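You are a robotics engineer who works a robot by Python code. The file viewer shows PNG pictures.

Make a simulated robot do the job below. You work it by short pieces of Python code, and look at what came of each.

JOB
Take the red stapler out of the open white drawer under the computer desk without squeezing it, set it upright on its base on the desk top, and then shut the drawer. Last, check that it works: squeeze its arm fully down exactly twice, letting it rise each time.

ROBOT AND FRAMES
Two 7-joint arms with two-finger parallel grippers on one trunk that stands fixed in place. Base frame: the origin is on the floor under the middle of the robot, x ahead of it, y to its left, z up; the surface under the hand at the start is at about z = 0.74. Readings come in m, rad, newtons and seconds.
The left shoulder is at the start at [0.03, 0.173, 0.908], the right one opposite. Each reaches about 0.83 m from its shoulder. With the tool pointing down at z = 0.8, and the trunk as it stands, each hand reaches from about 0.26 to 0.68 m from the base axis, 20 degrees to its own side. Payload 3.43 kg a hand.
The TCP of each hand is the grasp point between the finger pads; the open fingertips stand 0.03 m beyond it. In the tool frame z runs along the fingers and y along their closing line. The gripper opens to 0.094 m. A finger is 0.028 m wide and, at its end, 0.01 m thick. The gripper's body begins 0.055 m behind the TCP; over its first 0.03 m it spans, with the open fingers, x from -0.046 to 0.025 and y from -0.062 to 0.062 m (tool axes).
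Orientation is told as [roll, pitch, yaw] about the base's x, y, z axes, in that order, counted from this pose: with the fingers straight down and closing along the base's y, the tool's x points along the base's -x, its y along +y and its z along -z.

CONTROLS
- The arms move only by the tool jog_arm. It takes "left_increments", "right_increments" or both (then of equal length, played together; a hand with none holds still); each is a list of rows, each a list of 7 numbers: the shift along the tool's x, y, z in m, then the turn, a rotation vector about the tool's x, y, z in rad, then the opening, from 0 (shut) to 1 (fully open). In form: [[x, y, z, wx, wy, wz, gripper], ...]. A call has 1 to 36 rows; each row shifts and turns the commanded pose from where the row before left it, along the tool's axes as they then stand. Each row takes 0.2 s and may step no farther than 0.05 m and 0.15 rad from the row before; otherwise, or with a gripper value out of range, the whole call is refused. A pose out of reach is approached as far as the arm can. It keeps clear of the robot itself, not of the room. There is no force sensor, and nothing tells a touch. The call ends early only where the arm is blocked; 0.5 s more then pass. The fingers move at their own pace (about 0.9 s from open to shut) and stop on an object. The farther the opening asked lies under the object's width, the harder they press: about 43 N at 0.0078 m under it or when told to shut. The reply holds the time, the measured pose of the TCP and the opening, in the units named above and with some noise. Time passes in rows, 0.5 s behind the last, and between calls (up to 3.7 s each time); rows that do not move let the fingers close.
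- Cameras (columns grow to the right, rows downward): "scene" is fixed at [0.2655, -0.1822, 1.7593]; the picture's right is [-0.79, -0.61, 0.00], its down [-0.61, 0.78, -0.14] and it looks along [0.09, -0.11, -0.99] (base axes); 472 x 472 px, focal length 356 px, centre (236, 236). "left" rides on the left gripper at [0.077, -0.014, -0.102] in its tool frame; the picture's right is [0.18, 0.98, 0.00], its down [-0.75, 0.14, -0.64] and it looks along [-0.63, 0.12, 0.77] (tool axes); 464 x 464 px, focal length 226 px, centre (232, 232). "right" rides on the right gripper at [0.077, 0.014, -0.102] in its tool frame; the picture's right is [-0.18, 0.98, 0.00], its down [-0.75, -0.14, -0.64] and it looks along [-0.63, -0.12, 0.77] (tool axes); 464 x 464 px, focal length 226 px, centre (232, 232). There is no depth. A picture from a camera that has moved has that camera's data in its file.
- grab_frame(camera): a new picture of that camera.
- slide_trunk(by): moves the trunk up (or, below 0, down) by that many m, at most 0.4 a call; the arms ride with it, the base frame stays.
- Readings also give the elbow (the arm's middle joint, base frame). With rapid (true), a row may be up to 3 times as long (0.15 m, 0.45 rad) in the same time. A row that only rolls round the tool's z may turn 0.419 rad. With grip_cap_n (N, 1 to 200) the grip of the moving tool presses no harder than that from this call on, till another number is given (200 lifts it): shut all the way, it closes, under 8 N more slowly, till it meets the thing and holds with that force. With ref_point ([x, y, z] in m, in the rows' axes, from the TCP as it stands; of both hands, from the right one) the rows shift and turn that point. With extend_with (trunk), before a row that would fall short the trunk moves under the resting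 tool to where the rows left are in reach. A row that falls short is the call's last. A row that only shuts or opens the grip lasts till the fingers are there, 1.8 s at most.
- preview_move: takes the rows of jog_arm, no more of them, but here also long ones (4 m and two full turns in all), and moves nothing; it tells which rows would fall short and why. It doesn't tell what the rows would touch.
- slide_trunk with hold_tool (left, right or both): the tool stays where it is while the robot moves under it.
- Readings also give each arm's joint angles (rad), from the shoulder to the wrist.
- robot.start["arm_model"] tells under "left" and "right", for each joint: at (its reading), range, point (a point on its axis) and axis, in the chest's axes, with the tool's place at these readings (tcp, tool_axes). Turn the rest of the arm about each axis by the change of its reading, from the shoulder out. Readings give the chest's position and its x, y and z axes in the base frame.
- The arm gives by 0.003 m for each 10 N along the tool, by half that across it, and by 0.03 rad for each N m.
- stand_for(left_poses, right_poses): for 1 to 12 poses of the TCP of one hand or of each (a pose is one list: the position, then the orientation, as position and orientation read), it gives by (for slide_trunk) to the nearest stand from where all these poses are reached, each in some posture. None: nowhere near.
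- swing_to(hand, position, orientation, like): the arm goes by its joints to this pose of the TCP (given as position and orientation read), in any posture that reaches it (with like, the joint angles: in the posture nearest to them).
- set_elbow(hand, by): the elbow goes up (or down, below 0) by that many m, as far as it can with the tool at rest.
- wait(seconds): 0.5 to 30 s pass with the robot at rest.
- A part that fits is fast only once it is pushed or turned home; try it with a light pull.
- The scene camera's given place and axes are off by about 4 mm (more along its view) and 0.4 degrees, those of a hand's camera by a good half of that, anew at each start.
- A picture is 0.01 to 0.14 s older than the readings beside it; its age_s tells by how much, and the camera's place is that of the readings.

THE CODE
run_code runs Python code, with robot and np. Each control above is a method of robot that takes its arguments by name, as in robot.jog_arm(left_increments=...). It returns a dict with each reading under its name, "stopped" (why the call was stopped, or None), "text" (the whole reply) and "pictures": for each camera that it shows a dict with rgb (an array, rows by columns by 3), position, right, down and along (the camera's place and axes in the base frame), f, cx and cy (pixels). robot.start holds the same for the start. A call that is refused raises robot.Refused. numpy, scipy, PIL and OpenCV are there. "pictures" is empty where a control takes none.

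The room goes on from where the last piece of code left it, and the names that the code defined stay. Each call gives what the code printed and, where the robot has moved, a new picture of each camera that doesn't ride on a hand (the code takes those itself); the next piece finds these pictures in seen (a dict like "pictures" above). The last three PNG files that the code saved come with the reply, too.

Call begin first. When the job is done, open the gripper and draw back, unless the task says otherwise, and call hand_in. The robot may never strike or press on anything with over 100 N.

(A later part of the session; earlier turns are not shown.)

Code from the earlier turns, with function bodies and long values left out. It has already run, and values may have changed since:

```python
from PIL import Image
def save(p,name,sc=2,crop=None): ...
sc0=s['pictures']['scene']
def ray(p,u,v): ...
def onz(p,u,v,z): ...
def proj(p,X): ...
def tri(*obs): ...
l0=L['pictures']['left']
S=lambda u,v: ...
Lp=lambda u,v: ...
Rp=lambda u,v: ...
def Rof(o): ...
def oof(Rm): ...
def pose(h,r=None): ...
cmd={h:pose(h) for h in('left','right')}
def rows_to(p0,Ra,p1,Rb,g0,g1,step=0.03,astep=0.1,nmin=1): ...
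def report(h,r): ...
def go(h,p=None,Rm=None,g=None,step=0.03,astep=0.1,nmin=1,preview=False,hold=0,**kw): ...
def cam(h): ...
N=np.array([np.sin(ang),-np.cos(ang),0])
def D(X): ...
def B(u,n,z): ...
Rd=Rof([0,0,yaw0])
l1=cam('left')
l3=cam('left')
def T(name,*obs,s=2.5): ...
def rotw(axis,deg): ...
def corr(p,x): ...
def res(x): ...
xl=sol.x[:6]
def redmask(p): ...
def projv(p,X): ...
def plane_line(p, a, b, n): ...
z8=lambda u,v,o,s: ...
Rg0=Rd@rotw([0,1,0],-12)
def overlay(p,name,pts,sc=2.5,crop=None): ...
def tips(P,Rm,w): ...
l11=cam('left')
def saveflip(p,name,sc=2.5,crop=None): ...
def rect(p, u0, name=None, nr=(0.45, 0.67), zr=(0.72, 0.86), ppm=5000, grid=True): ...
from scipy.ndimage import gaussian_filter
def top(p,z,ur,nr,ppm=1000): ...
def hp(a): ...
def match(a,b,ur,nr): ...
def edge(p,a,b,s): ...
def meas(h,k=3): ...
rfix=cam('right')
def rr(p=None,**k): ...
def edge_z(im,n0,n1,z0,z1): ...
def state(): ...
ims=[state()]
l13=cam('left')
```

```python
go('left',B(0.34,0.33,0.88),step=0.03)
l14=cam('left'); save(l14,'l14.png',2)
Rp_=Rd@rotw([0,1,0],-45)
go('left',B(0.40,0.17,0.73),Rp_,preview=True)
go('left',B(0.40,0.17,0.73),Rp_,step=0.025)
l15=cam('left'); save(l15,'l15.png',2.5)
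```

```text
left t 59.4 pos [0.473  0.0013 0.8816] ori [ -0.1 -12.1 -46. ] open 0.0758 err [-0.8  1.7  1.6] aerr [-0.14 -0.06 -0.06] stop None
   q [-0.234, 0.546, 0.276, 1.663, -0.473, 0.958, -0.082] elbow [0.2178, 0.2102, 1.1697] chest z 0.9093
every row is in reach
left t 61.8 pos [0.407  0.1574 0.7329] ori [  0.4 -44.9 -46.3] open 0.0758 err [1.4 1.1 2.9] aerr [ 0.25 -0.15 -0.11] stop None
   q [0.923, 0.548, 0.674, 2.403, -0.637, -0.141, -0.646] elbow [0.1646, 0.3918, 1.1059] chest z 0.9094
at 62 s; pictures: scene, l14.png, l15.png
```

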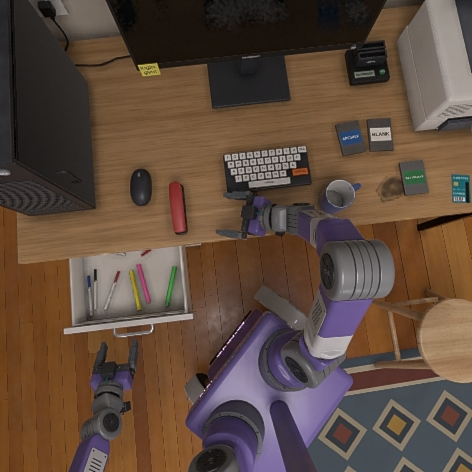

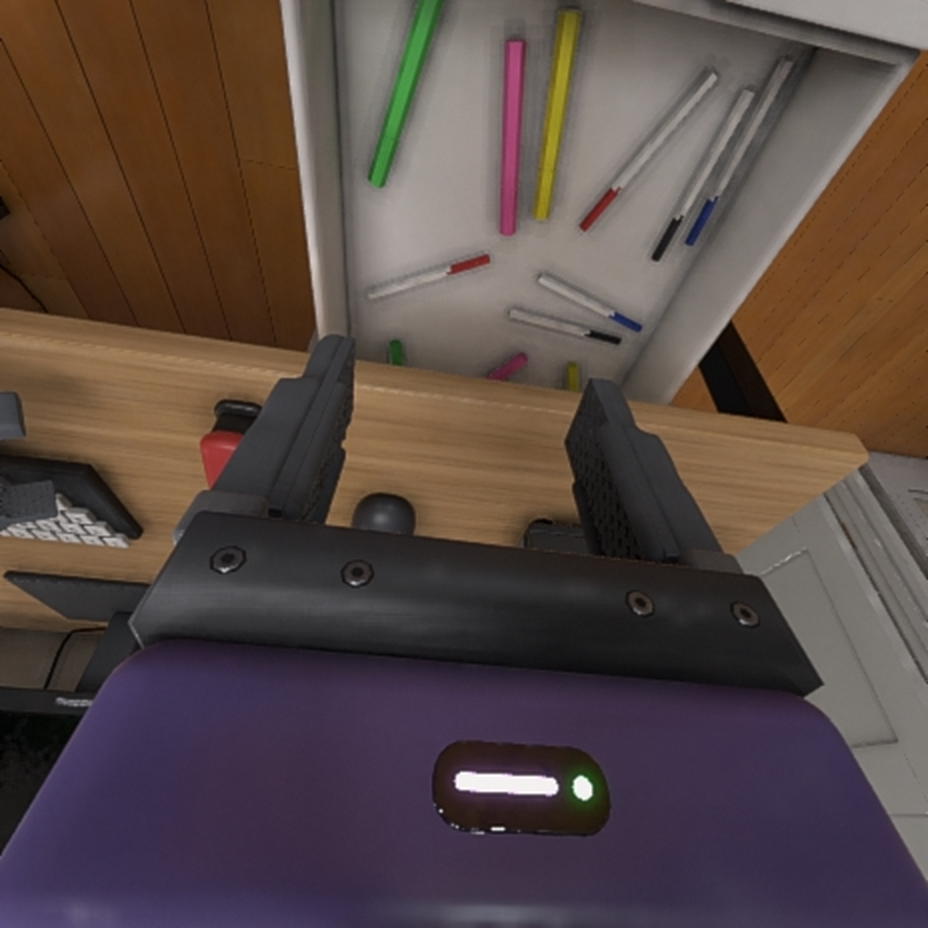

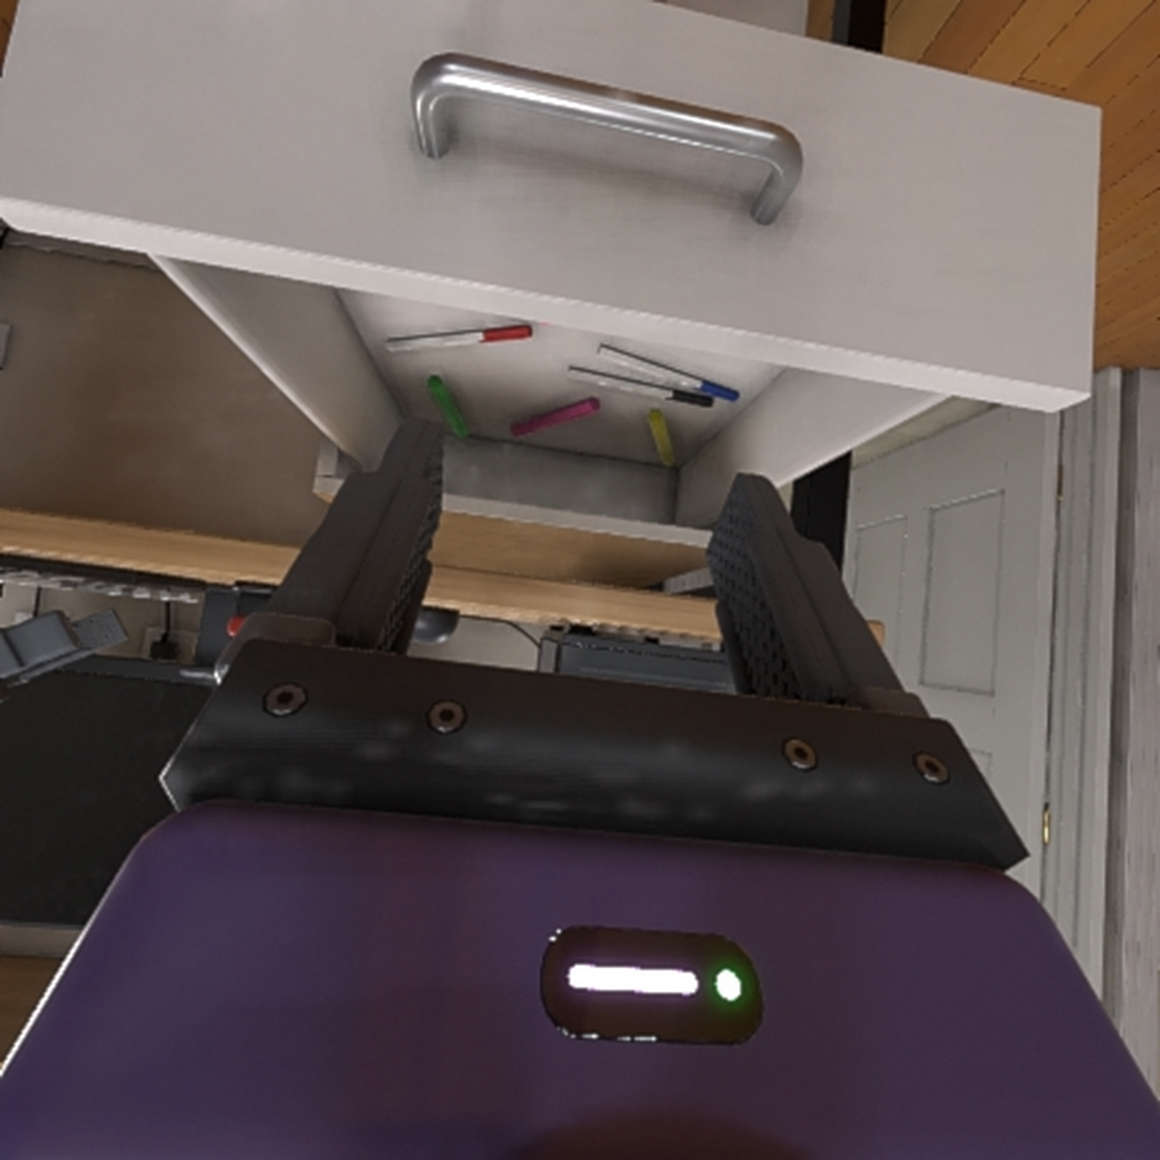

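```python
C=lambda p:corr(p,xl)
T('panel top outer corner hi-u',(C(l15),1090,396),(C(l1),880,91),(C(l3),1026,10))
T('panel top inner corner hi-u',(C(l15),1050,412),(C(l1),866,140),(C(l3),988,99))
T('handle root lo',(C(l15),434,150),(C(l0),437*1.25,162*1.25))
T('handle root hi',(C(l15),763,217),(C(l0),502*1.25,266*1.25))
T('housing top corner lo',(C(l15),314,490),(C(l11),-4,672),(sc0,501,611))
def onn(p,u,v,n,s=2.5):
    o,d=ray(p,u/s,v/s); return D(o+d*(n-o@N)/(d@N))
for nm,uv in[('bottom corner',(1101,107)),('top corner',(1090,396)),('root lo',(434,150)),('root hi',(763,217))]: print(nm,onn(C(l15),*uv,0.228))
Rpush=Rd@rotw([0,1,0],-62)
print(D(Rpush[:,2]))
save(l11,'a.png',6,(0,200,120,330)); save(l15,'b.png',6,(100,150,320,270))
```

```text
panel top outer corner hi-u [0.5951 0.2259 0.6372] [1.3 0.8 1. ]
panel top inner corner hi-u [0.5962 0.2422 0.6375] [0.3 0.6 0.8]
handle root lo [0.3382 0.2268 0.5889] [0.5 0.5]
handle root hi [0.4583 0.2247 0.5915] [0.1 0.1]
housing top corner lo [0.2031 0.489  0.6614] [18.6 36.2 53.6]
bottom corner [0.6007 0.228  0.5112]
top corner [0.5992 0.228  0.6361]
root lo [0.3384 0.228  0.5881]
root hi [0.4596 0.228  0.5887]
[ 0.      0.8829 -0.4695]
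at 62 s; pictures: a.png, b.png
```

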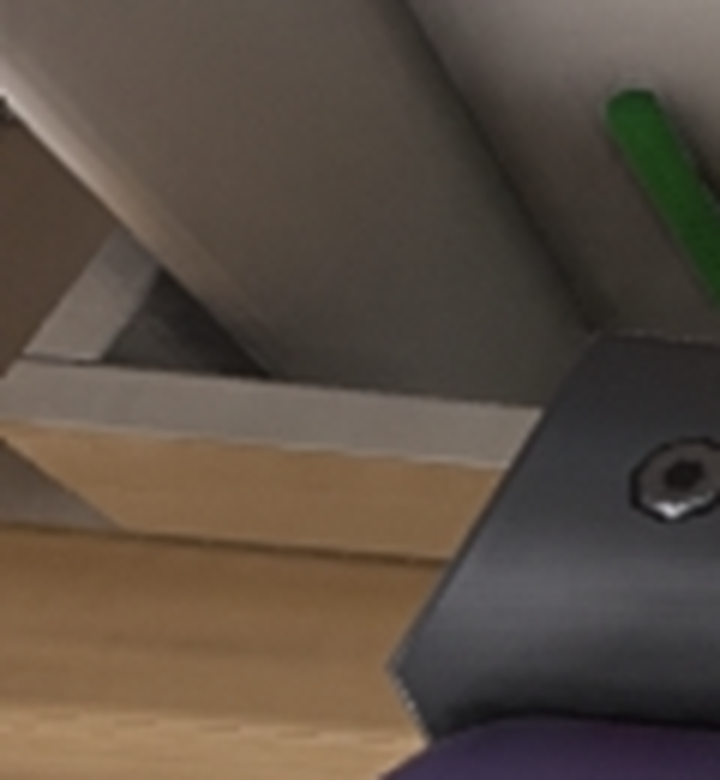

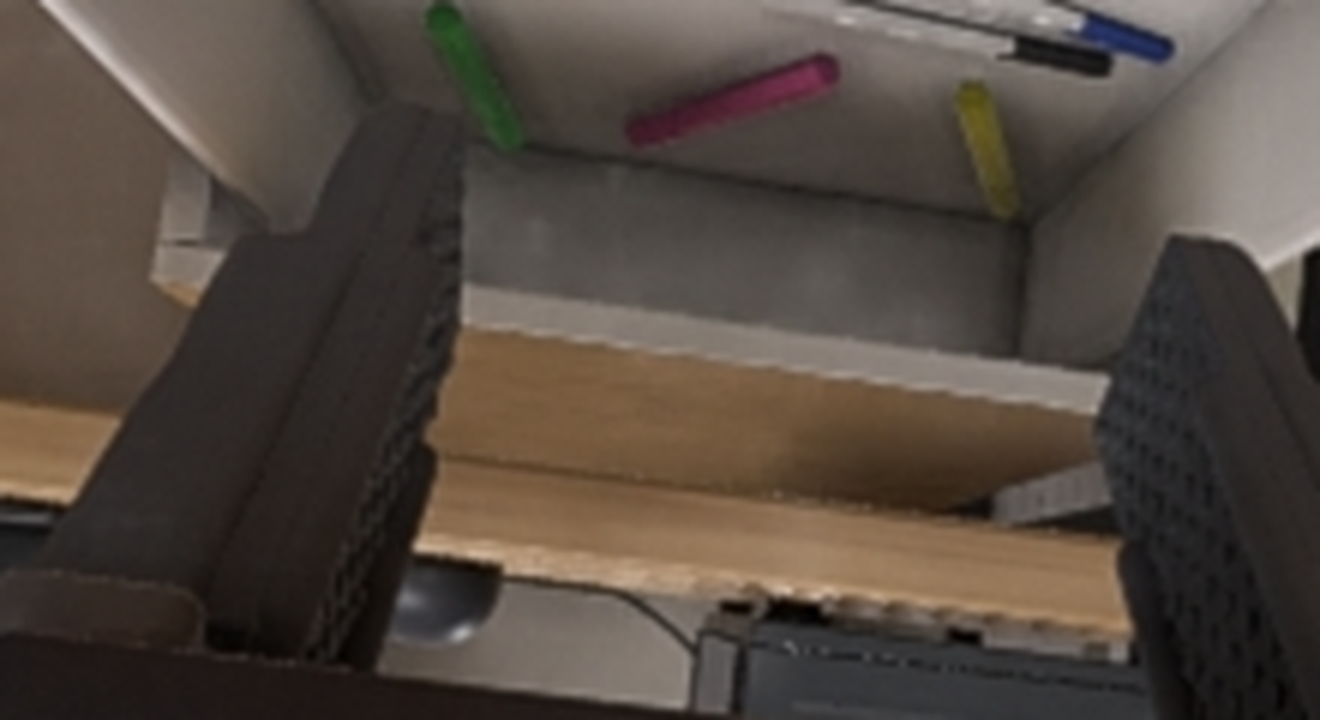

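```python
T('housing joint outer',(C(l11),3.7,259.2),(C(l15),126.7,190.3),s=1)
T('housing joint inner',(C(l11),17.2,260),(C(l15),134.2,190.5),s=1)
for z in(0.63,0.64,0.65): print('scene strip',D(onz(sc0,200.5,245,z)))
Pp=B(0.40,0.165,0.628)
go('left',Pp,Rpush,preview=True)
print(robot.stand_for(left_poses=[list(B(0.40,n,0.628))+list(oof(Rpush)) for n in(0.165,0.3,0.47)])['text'])
```

```text
housing joint outer [0.2045 0.5404 0.6419] [1.1 1.1]
housing joint inner [0.2191 0.542  0.6401] [1.5 1.5]
scene strip [0.162 0.459 0.63 ]
scene strip [0.1612 0.4577 0.64  ]
scene strip [0.1603 0.4564 0.65  ]
every row is in reach
by: 0.0
at 62 s; pictures: scene
```

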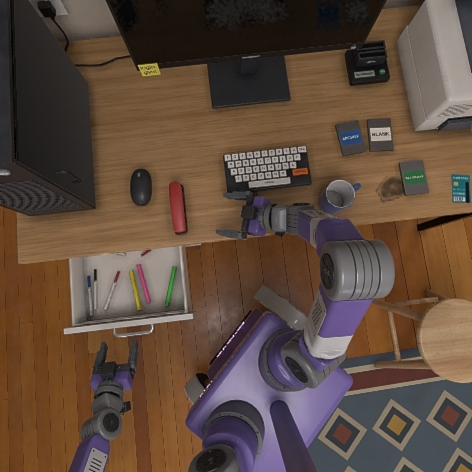

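```python
Rpush=Rd@rotw([0,1,0],-75)
go('left',B(0.41,0.14,0.65),Rd@rotw([0,1,0],-62),g=0.0,step=0.02,astep=0.07)
go('left',B(0.40,0.135,0.556),Rpush,preview=True)
go('left',B(0.40,0.135,0.556),Rpush,step=0.02,astep=0.07)
l16=cam('left'); save(l16,'l16.png',2)
go('left',B(0.40,0.51,0.556),Rpush,preview=True,step=0.02)
```

```text
left t 64.1 pos [0.3924 0.1855 0.6516] ori [  0.1 -62.1 -45.8] open 0.0156 err [0.5 0.7 1.6] aerr [-0.06 -0.09  0.11] stop None
   q [1.398, 1.082, 0.794, 2.295, -1.159, -0.19, -0.74] elbow [0.1051, 0.4891, 0.9315] chest z 0.9093
every row is in reach
left t 65.9 pos [0.3832 0.1828 0.5561] ori [ -0.2 -75.1 -45.9] open 0.0 err [2.  1.4 0.1] aerr [-0.12 -0.04 -0.22] stop None
   q [1.888, 1.925, 1.061, 1.988, -1.134, 0.452, -1.426] elbow [-0.0332, 0.4024, 0.69] chest z 0.9068
every row is in reach
at 66 s; pictures: scene, l16.png
```

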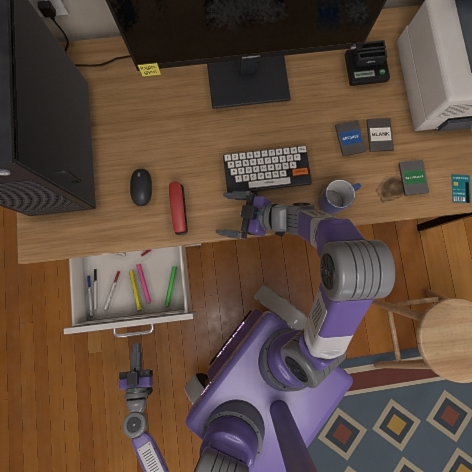

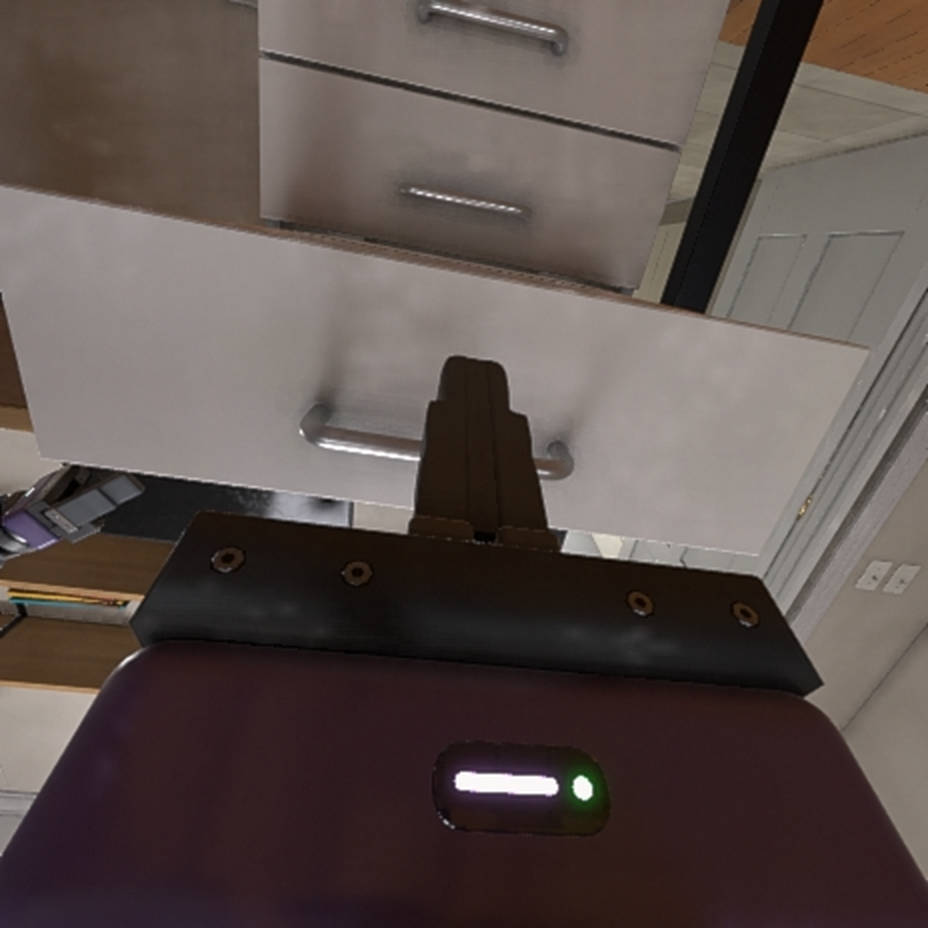

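```python
go('left',B(0.40,0.183,0.555),step=0.012)
go('left',B(0.40,0.205,0.555),step=0.004)
go('left',B(0.40,0.25,0.555),step=0.007)
l17=cam('left'); save(l17,'l17.png',2)
```

```text
left t 67.4 pos [0.4159 0.1468 0.5565] ori [ -0.3 -75.  -45.8] open 0.0 err [ 1.3 -0.1  1.5] aerr [-0.06  0.06 -0.27] stop None
   q [1.702, 1.887, 1.004, 1.955, -1.124, 0.267, -1.365] elbow [0.0172, 0.4146, 0.6914] chest z 0.9075
left t 69.1 pos [0.4309 0.1325 0.5563] ori [ -0.3 -75.  -45.8] open 0.0 err [1.  1.4 1.3] aerr [-0.06  0.06 -0.27] stop None
   q [1.623, 1.876, 0.99, 1.932, -1.134, 0.201, -1.323] elbow [0.0439, 0.419, 0.6959] chest z 0.9075
left t 70.9 pos [0.461  0.1001 0.5572] ori [ -0.3 -75.1 -45.8] open 0.0 err [-0.2  1.3  2.2] aerr [-0.14 -0.02 -0.27] stop None
   q [1.438, 1.85, 0.953, 1.873, -1.131, 0.059, -1.239] elbow [0.0986, 0.4146, 0.7055] chest z 0.9075
at 71 s; pictures: scene, l17.png
```

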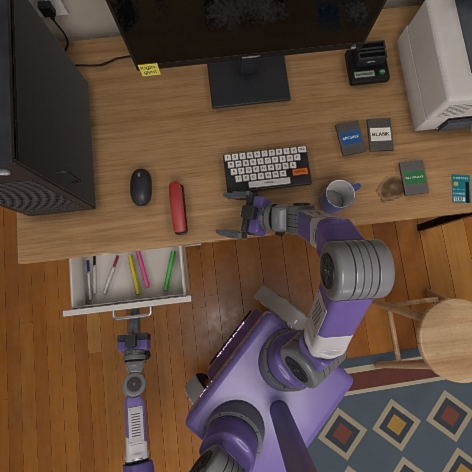

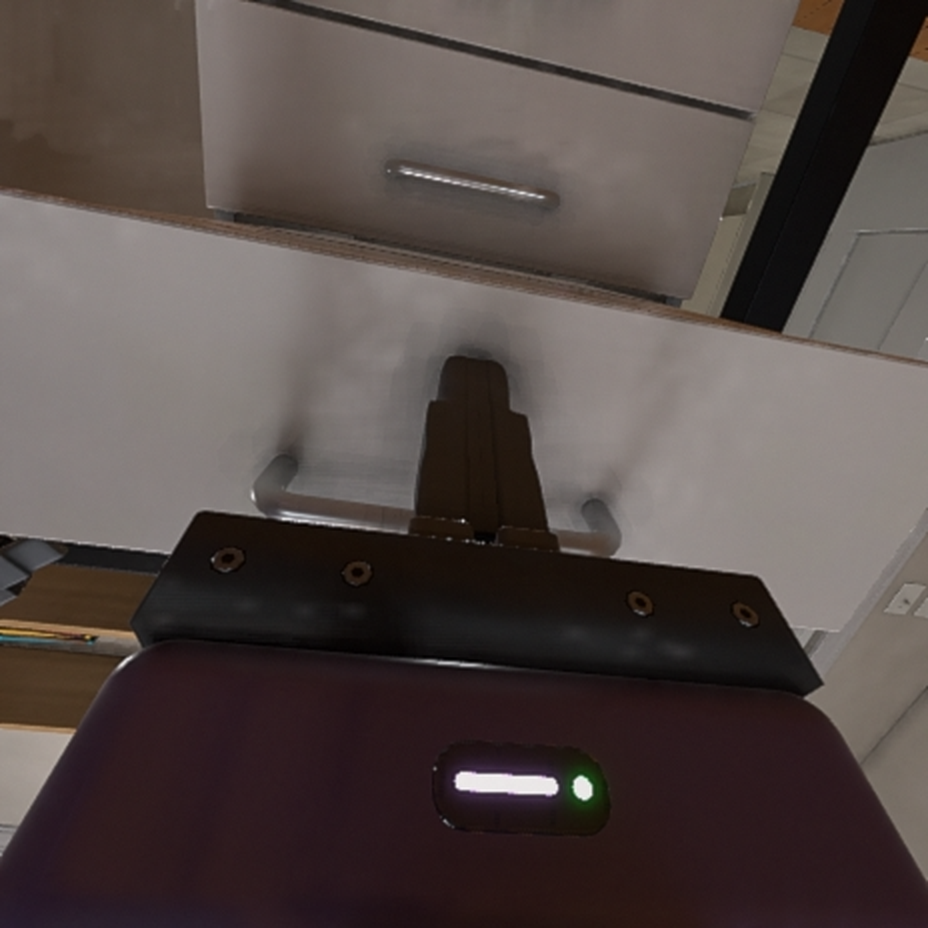

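```python
go('left',B(0.40,0.34,0.555),step=0.009)
l18=cam('left'); save(l18,'l18.png',2)
go('left',B(0.40,0.42,0.555),step=0.009)
l19=cam('left'); save(l19,'l19.png',2)
```

```text
left t 73.5 pos [0.5249 0.036  0.5561] ori [ -0.3 -75.1 -45.6] open 0.0 err [1.  1.8 1.1] aerr [-0.14 -0.02  0.02] stop None
   q [1.101, 1.847, 0.934, 1.686, -1.042, -0.106, -1.164] elbow [0.1924, 0.3797, 0.7193] chest z 0.9075
left t 75.7 pos [ 0.5799 -0.0211  0.5562] ori [ -0.5 -75.1 -45.5] open 0.0 err [0.4 2.1 1.2] aerr [-0.18  0.01 -0.09] stop None
   q [0.857, 1.923, 1.011, 1.447, -1.009, -0.105, -1.127] elbow [0.2478, 0.3219, 0.7163] chest z 0.9075
at 76 s; pictures: scene, l18.png, l19.png
```

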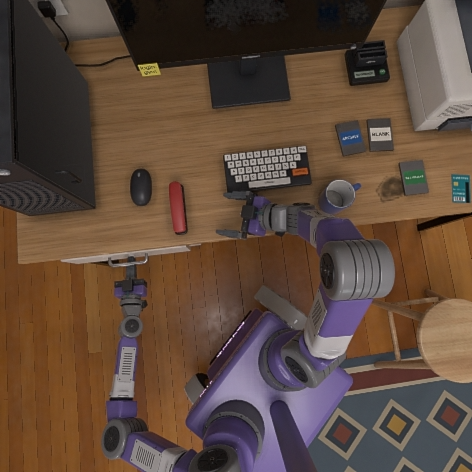

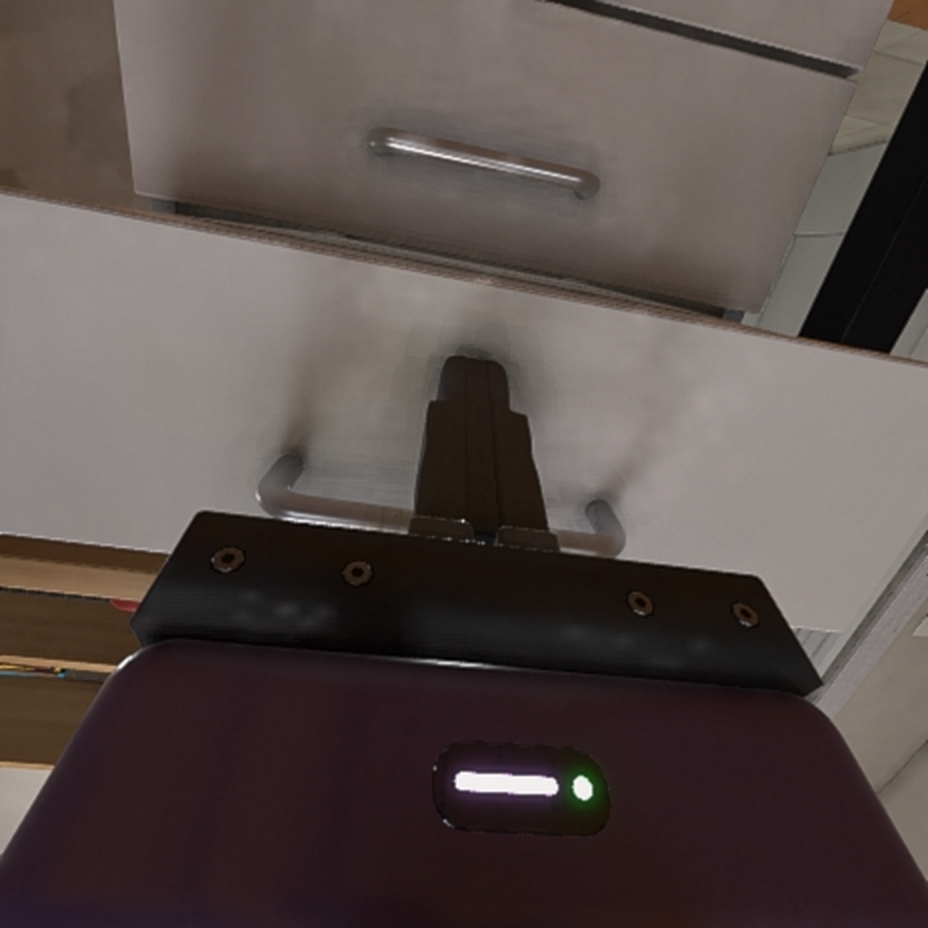

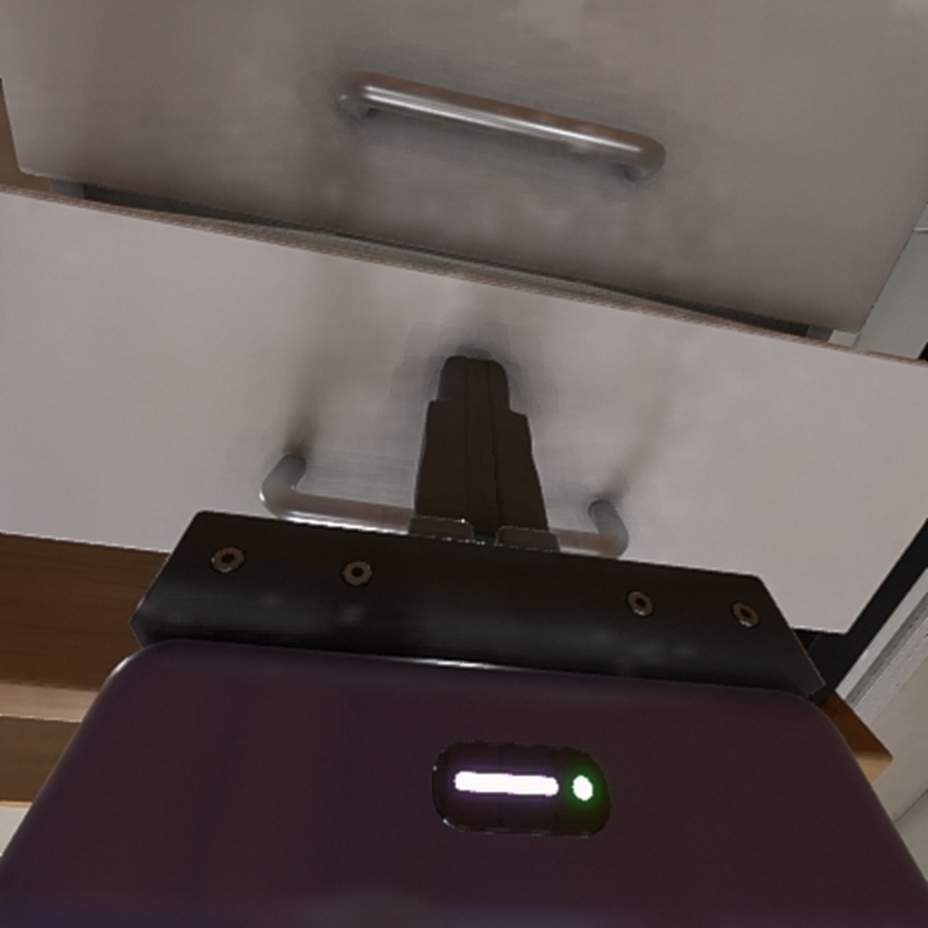

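```python
T('lower top lo',(C(l16),261,217),(C(l17),206,207),(C(l18),135,191),(C(l19),20,171),s=2)
T('lower top hi',(C(l16),637,289),(C(l17),691,299),(C(l18),760,312),(C(l19),858,331),s=2)
# own panel from the handle roots' spacing
for p,a,b in((l19,(293,465),(601,510)),(l16,(320,413),(556,449))):
    for n in(0.227,0.45,0.455): print(n,onn(C(p),*a,n,2),onn(C(p),*b,n,2))
print(D(pose('left')[0]))
```

```text
lower top lo [0.2078 0.5264 0.5037] [1.  1.8 2.2 1. ]
lower top hi [0.5997 0.5241 0.5085] [0.8 0.6 2.4 1.1]
0.227 [0.403  0.227  0.4682] [0.3483 0.227  0.4666]
0.45 [0.3398 0.45   0.5853] [0.4601 0.45   0.5888]
0.455 [0.3384 0.455  0.588 ] [0.4626 0.455  0.5916]
0.227 [0.3372 0.227  0.5844] [0.4573 0.227  0.587 ]
0.45 [0.2872 0.45   0.6695] [0.533  0.45   0.6748]
0.455 [0.2861 0.455  0.6714] [0.5347 0.455  0.6768]
[0.4018 0.4187 0.5562]
at 76 s; pictures: none, as the robot has not moved
```

```python
go('left',B(0.401,0.482,0.555),step=0.006)
for n in np.arange(0.485,0.505,0.003):
    go('left',B(0.401,n,0.555),step=0.002)
    m=D(pose('left')[0]); print('   n cmd',round(n,4),'meas',m[1].round(4),'lag mm',round((n-m[1])*1000,1))
    if n-m[1]>0.0045: break
l20=cam('left'); save(l20,'l20.png',2)
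```

```text
left t 78.3 pos [ 0.623  -0.0651  0.5564] ori [ -0.2 -75.  -46. ] open 0.0 err [-0.4  2.   1.4] aerr [-0.03  0.03 -0.22] stop None
   q [0.681, 2.053, 1.194, 1.189, -1.065, 0.01, -1.143] elbow [0.2703, 0.2583, 0.7042] chest z 0.9074
left t 79.1 pos [ 0.6252 -0.0675  0.5573] ori [ -0.2 -75.  -45.9] open 0.0 err [-0.3  1.7  2.3] aerr [-0.04  0.04 -0.22] stop None
   q [0.67, 2.058, 1.203, 1.176, -1.066, 0.014, -1.143] elbow [0.27, 0.2567, 0.7068] chest z 0.9075
   n cmd 0.485 meas 0.4836 lag mm 1.4
left t 79.8 pos [ 0.6268 -0.0691  0.5578] ori [ -0.2 -75.1 -45.9] open 0.0 err [-0.8  2.3  2.8] aerr [-0.12 -0.04 -0.22] stop None
   q [0.663, 2.065, 1.215, 1.164, -1.068, 0.021, -1.147] elbow [0.2696, 0.2528, 0.7062] chest z 0.9075
   n cmd 0.488 meas 0.4858 lag mm 2.2
left t 80.6 pos [ 0.63   -0.0707  0.5575] ori [ -0.4 -75.2 -45.4] open 0.0 err [0.3 2.8 2.5] aerr [-0.2  -0.05  0.08] stop None
   q [0.649, 2.075, 1.236, 1.143, -1.073, 0.031, -1.154] elbow [0.2701, 0.2489, 0.7018] chest z 0.9075
   n cmd 0.491 meas 0.4892 lag mm 1.8
left t 81.4 pos [ 0.6315 -0.0734  0.5576] ori [ -0.3 -74.8 -45.6] open 0.0 err [-0.2  2.3  2.6] aerr [ 0.06  0.18 -0.04] stop None
   q [0.637, 2.061, 1.215, 1.136, -0.74, 0.019, -1.461] elbow [0.2758, 0.2462, 0.7054] chest z 0.9082
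   n cmd 0.494 meas 0.4922 lag mm 1.8
left t 82.1 pos [ 0.6341 -0.0759  0.5569] ori [ -0.3 -74.8 -45.6] open 0.0 err [0.3 1.9 1.9] aerr [ 0.06  0.18 -0.04] stop None
   q [0.627, 2.065, 1.225, 1.122, -0.74, 0.024, -1.463] elbow [0.2725, 0.2445, 0.7086] chest z 0.9082
   n cmd 0.497 meas 0.4958 lag mm 1.2
left t 82.6 pos [ 0.6344 -0.0763  0.5569] ori [ -0.6 -74.8 -45.6] open 0.0 err [-1.5  3.7  1.9] aerr [ 0.02  0.23 -0.2 ] stop None
   q [0.623, 2.066, 1.227, 1.119, -0.74, 0.024, -1.463] elbow [0.2762, 0.2443, 0.706] chest z 0.9082
   n cmd 0.5 meas 0.4963 lag mm 3.7
left t 83.2 pos [ 0.6344 -0.0763  0.5569] ori [ -0.6 -74.8 -45.6] open 0.0 err [-3.6  5.9  1.9] aerr [ 0.02  0.23 -0.2 ] stop None
   q [0.621, 2.066, 1.227, 1.117, -0.74, 0.026, -1.463] elbow [0.2762, 0.2443, 0.706] chest z 0.9082
   n cmd 0.503 meas 0.4963 lag mm 6.7
at 83 s; pictures: scene, l20.png
```

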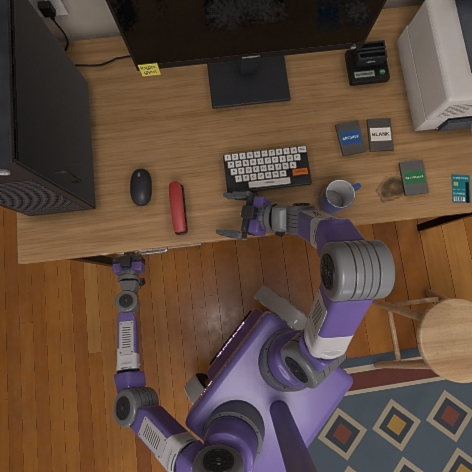

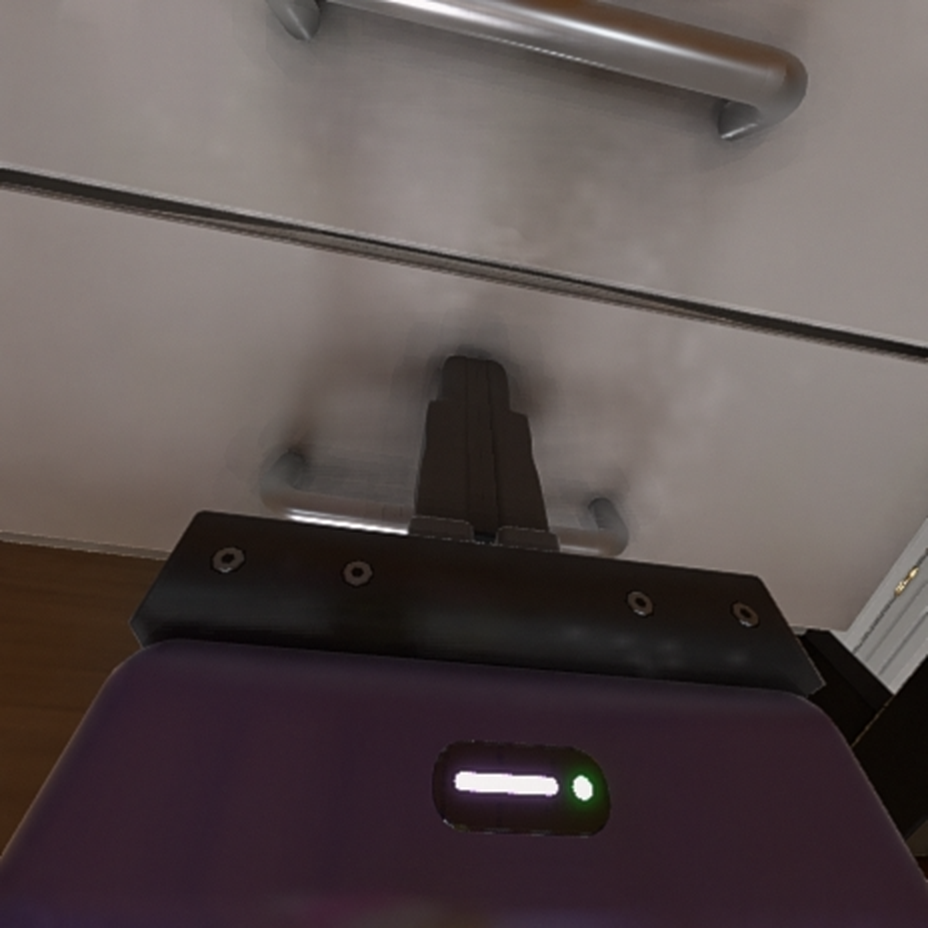

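```python
go('left',B(0.401,0.485,0.555),step=0.005)
go('left',B(0.401,0.33,0.555),step=0.02)
l21=cam('left'); save(l21,'l21.png',2)
```

```text
left t 84.3 pos [ 0.6249 -0.0662  0.5565] ori [ -0.5 -74.8 -45.6] open 0.0 err [-0.6  3.   1.5] aerr [ 0.04  0.21 -0.09] stop None
   q [0.667, 2.046, 1.187, 1.18, -0.735, 0.0, -1.454] elbow [0.2739, 0.2577, 0.7071] chest z 0.9082
left t 86.4 pos [0.5177 0.0446 0.5582] ori [ -0.3 -74.9 -45.7] open 0.0 err [0.1 2.5 3.2] aerr [-0.02  0.1  -0.1 ] stop None
   q [1.152, 1.857, 0.955, 1.719, -0.777, -0.073, -1.461] elbow [0.1807, 0.3842, 0.714] chest z 0.9082
at 86 s; pictures: scene, l21.png
```

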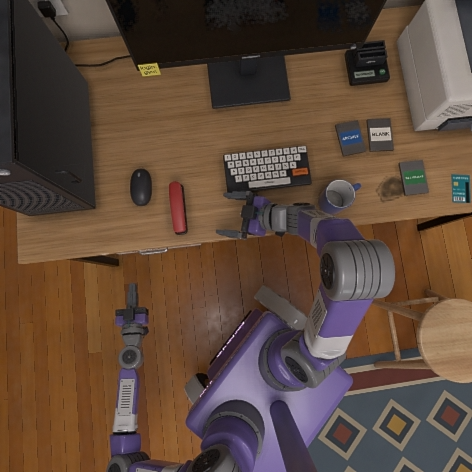

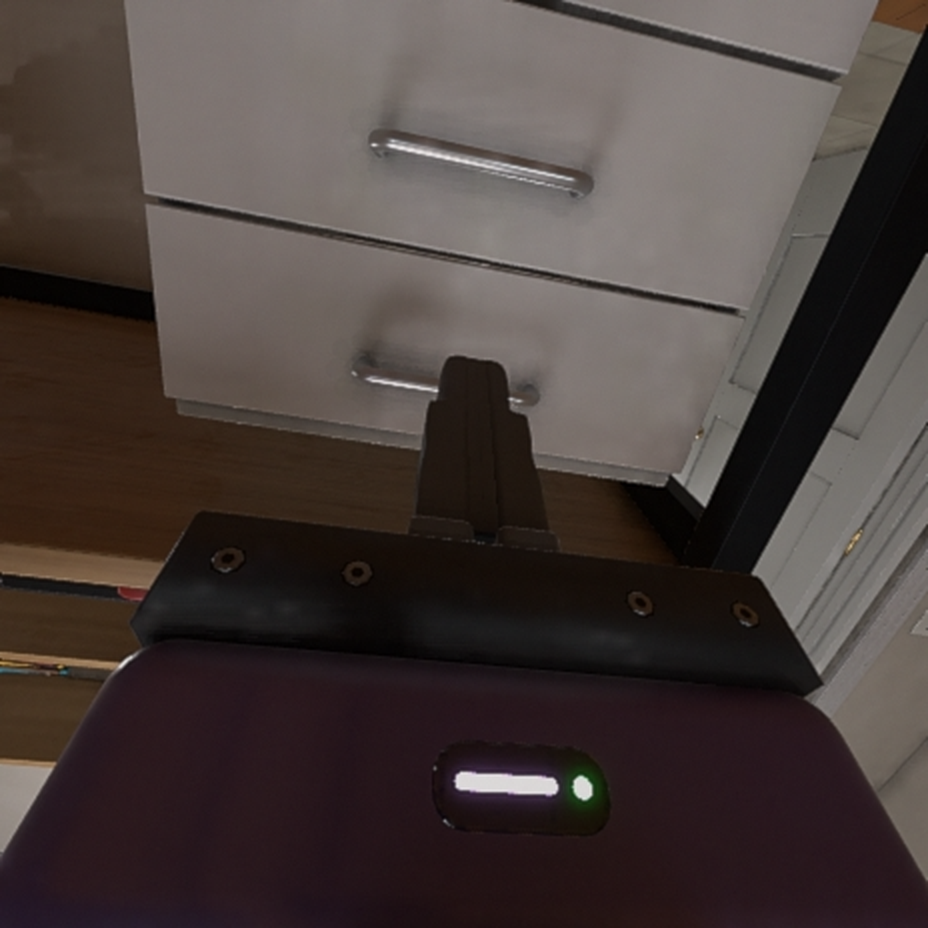

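```python
th=35
Rq=Rd@rotw([0,1,0],-th)
corner=np.array([0.014,0,0.03])   # lowest edge of the fingertips
def tcp_for(n,z,u=0.2): return B(u,n,z)-Rq@corner
go('left',B(0.40,0.29,0.72),Rd@rotw([0,1,0],-55),step=0.025,astep=0.07)
go('left',B(0.36,0.32,0.89),Rq,step=0.025,astep=0.07)
go('left',B(0.22,0.50,0.895),Rq,preview=True)
go('left',B(0.22,0.50,0.895),Rq,step=0.025)
go('left',tcp_for(0.595,0.825),Rq,preview=True)
print(robot.stand_for(left_poses=[list(tcp_for(n,z))+list(oof(Rq)) for n,z in((0.595,0.825),(0.603,0.76))])['text'])
l22=cam('left'); overlay(C(l22),'l22.png',[B(0.2,n,z) for n,z in((0.49,0.783),(0.52,0.793),(0.56,0.798),(0.595,0.798),(0.61,0.795))])
```

```text
left t 88.2 pos [0.4879 0.0736 0.7246] ori [ -0.1 -54.9 -45.8] open 0.0 err [-1.2  3.5  4.6] aerr [0.06 0.1  0.02] stop None
   q [0.735, 0.873, 0.73, 2.187, -0.08, -0.276, -1.19] elbow [0.2438, 0.3855, 1.029] chest z 0.9082
left t 90.2 pos [0.4821 0.0233 0.893 ] ori [ -0.1 -35.  -45.8] open 0.0 err [0.9 2.6 3. ] aerr [0.   0.07 0.09] stop None
   q [-0.461, 0.347, -0.195, 1.953, 0.129, 0.422, -0.689] elbow [0.1603, 0.2177, 1.2023] chest z 0.9087
every row is in reach
left t 92.6 pos [ 0.5072 -0.2044  0.8977] ori [  0.1 -34.8 -45.9] open 0.0 err [1.3 1.6 2.7] aerr [0.18 0.05 0.07] stop None
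   q [-0.88, 0.82, -0.295, 1.421, 0.056, 0.539, -0.201] elbow [0.205, 0.0601, 1.1556] chest z 0.9087
every row is in reach
by: 0.1
at 93 s; pictures: scene, l22.png
```

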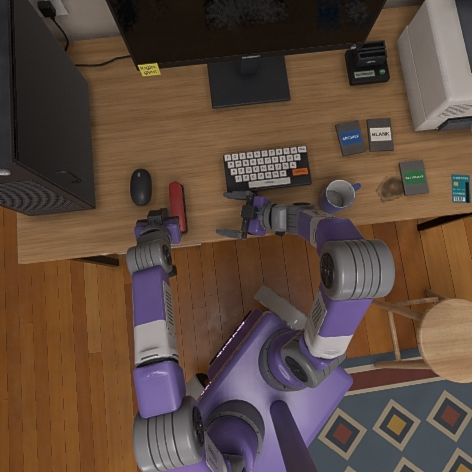

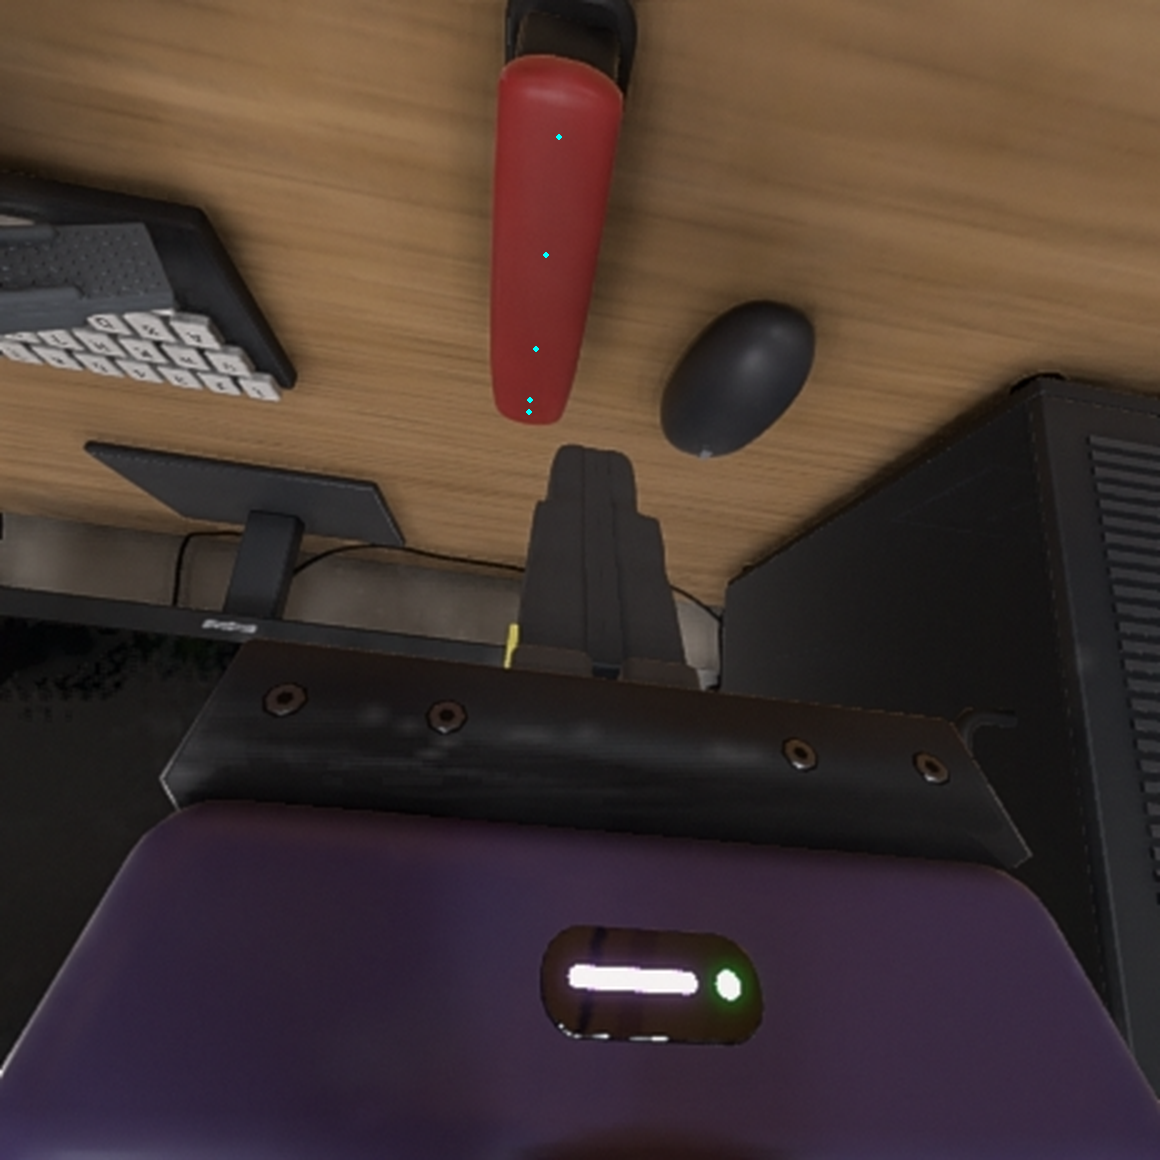

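```python
go('left',tcp_for(0.594,0.823),Rq,step=0.015,hold=1)
go('left',tcp_for(0.602,0.755),Rq,preview=True,step=0.005)
rr(name='a.png')
l23=cam('left'); overlay(C(l23),'l23.png',[B(0.2,n,z) for n,z in((0.52,0.793),(0.56,0.798),(0.595,0.798),(0.61,0.795))])
print(D(pose('left')[0]+pose('left')[1]@corner))
```

```text
left t 94.4 pos [ 0.5534 -0.2807  0.8577] ori [  0.1 -34.8 -45.9] open 0.0 err [0.4 2.6 2.1] aerr [0.18 0.05 0.07] stop None
   q [-0.834, 1.176, -0.272, 0.909, 0.072, 0.695, -0.145] elbow [0.2469, -0.0042, 1.0737] chest z 0.9087
every row is in reach
[0.2021 0.5923 0.8251]
at 94 s; pictures: scene, a.png, l23.png
```

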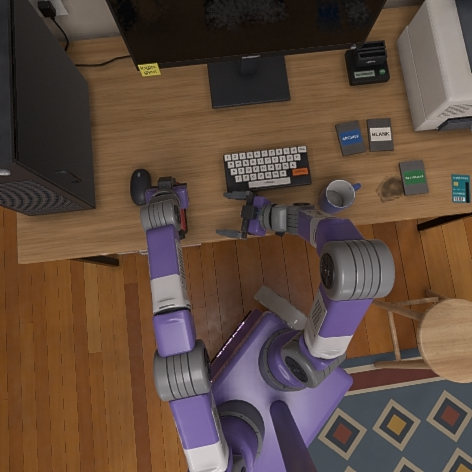

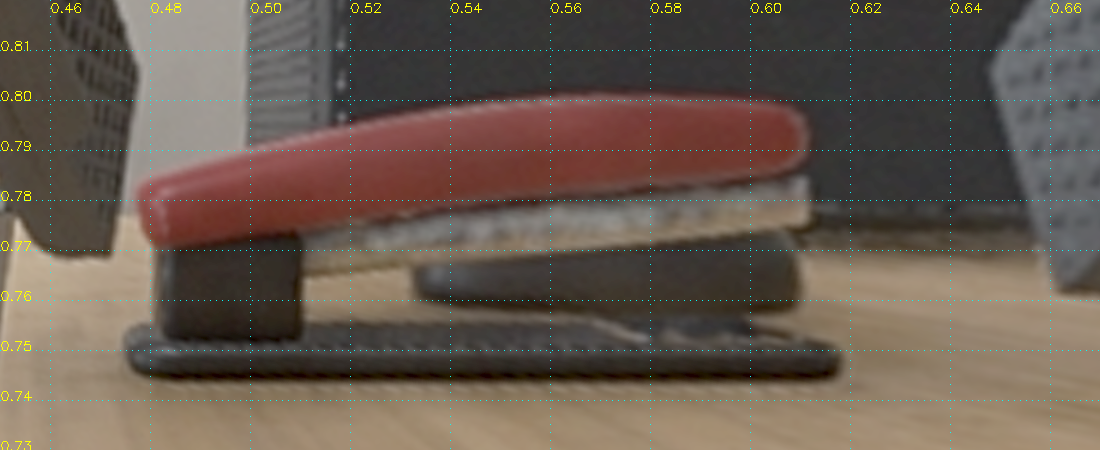

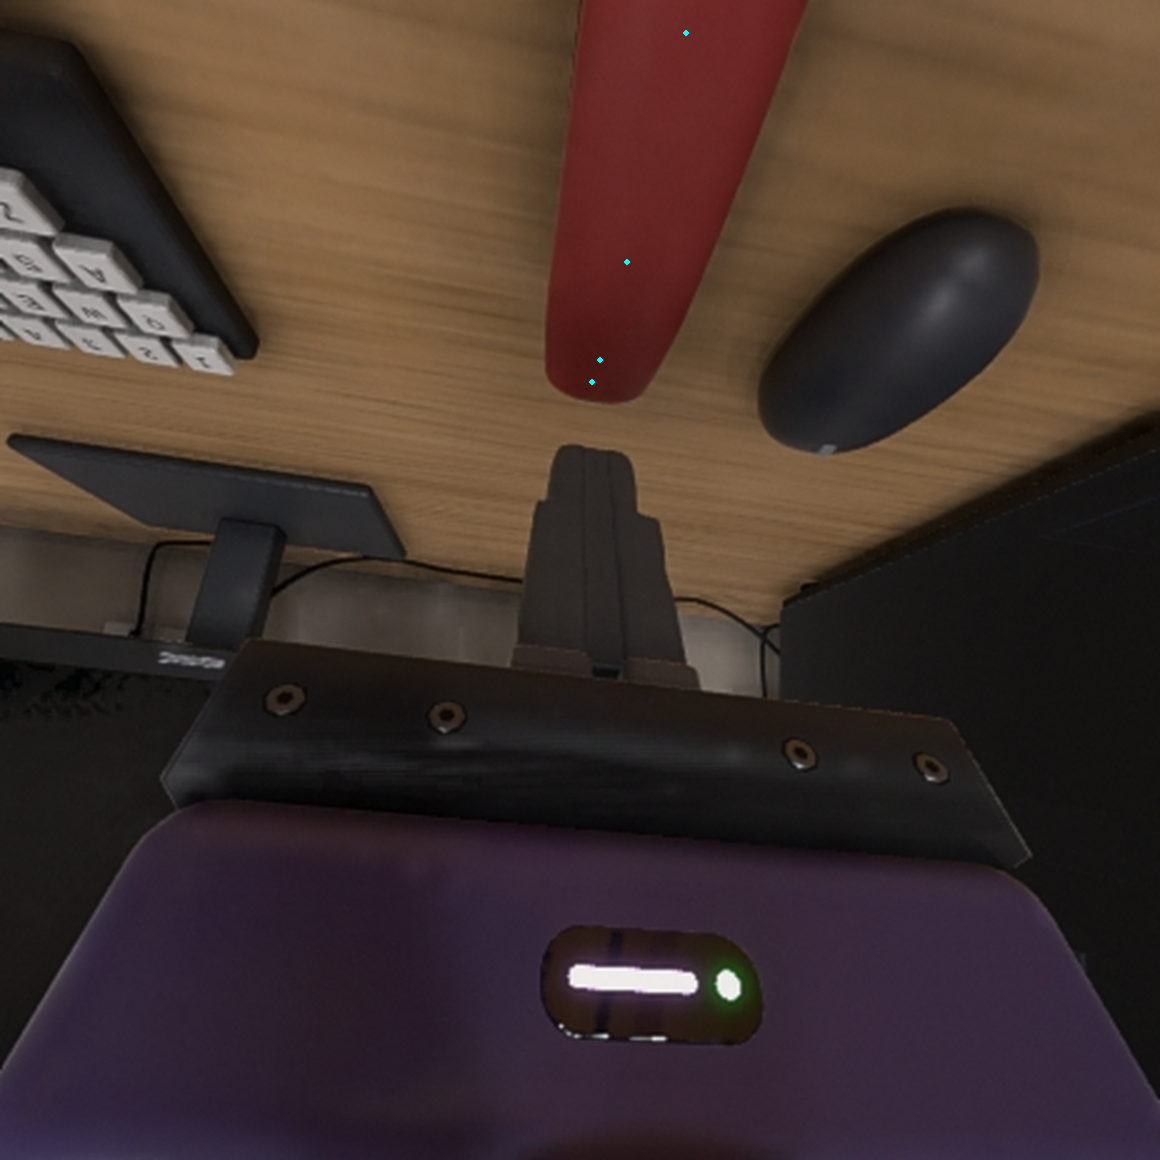

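```python
def redline(im,n):
    a=im[:,int((n-0.002-0.45)*5000):int((n+0.002-0.45)*5000)].astype(float).mean(1)
    s=gaussian_filter(a[:,0]-(a[:,1]+a[:,2])/2-np.maximum(a[:,1]-a[:,2],0)*1.5,2); i=np.nonzero(s>0.5*s.max())[0]
    return round(0.82-i.min()/5000,4),round(0.82-i.max()/5000,4)
log=[]
def pstep(z,step=0.003):
    n=0.594+max(0,0.797-z)*0.22
    p0=cmd['left'][0]
    import io,contextlib
    with contextlib.redirect_stdout(io.StringIO()) as f: r=go('left',tcp_for(n,z),Rq,step=step)
    p,Rm=pose('left'); c=D(p+Rm@corner); im=rr(grid=False)
    print('cmd z %.4f tip'%z,c,'lag %.1f'%((c[2]-z)*1000),'pitch %.1f'%np.degrees(r['left_orientation'][1]),'red@.57',redline(im,.57),'red@.606',redline(im,.606),r['stopped'], 'REACH' if 'out of reach' in r['text'] else '')
    log.append((z,c,im)); return r,c[2]-z,im
pstep(0.803,0.006); ims=[log[-1][2]]
for z in np.arange(0.799,0.7835,-0.003):
    r,lag,im=pstep(z)
    if r['stopped'] or lag>0.011: break
ims.append(im); Image.fromarray(np.vstack(ims)).save('a.png')
```

```text
cmd z 0.8030 tip [0.2015 0.5919 0.8059] lag 2.9 pitch -34.8 red@.57 (np.float64(0.8008), np.float64(0.783)) red@.606 (np.float64(0.7996), np.float64(0.7864)) None 
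cmd z 0.7990 tip [0.2006 0.5921 0.7998] lag 0.8 pitch -34.8 red@.57 (np.float64(0.8002), np.float64(0.7834)) red@.606 (np.float64(0.7996), np.float64(0.786)) None 
cmd z 0.7960 tip [0.2017 0.5929 0.7981] lag 2.1 pitch -34.8 red@.57 (np.float64(0.8004), np.float64(0.783)) red@.606 (np.float64(0.7996), np.float64(0.7866)) None 
cmd z 0.7930 tip [0.2009 0.5937 0.7977] lag 4.7 pitch -34.9 red@.57 (np.float64(0.7992), np.float64(0.7816)) red@.606 (np.float64(0.7974), np.float64(0.7844)) None 
cmd z 0.7900 tip [0.2011 0.5932 0.7939] lag 3.9 pitch -35.1 red@.57 (np.float64(0.797), np.float64(0.7796)) red@.606 (np.float64(0.7942), np.float64(0.781)) None 
cmd z 0.7870 tip [0.2021 0.5946 0.7911] lag 4.1 pitch -35.1 red@.57 (np.float64(0.7942), np.float64(0.7776)) red@.606 (np.float64(0.7908), np.float64(0.7776)) None 
cmd z 0.7840 tip [0.2017 0.5942 0.788 ] lag 4.0 pitch -35.1 red@.57 (np.float64(0.7922), np.float64(0.7752)) red@.606 (np.float64(0.7876), np.float64(0.7746)) None
at 100 s; pictures: scene, a.png
```

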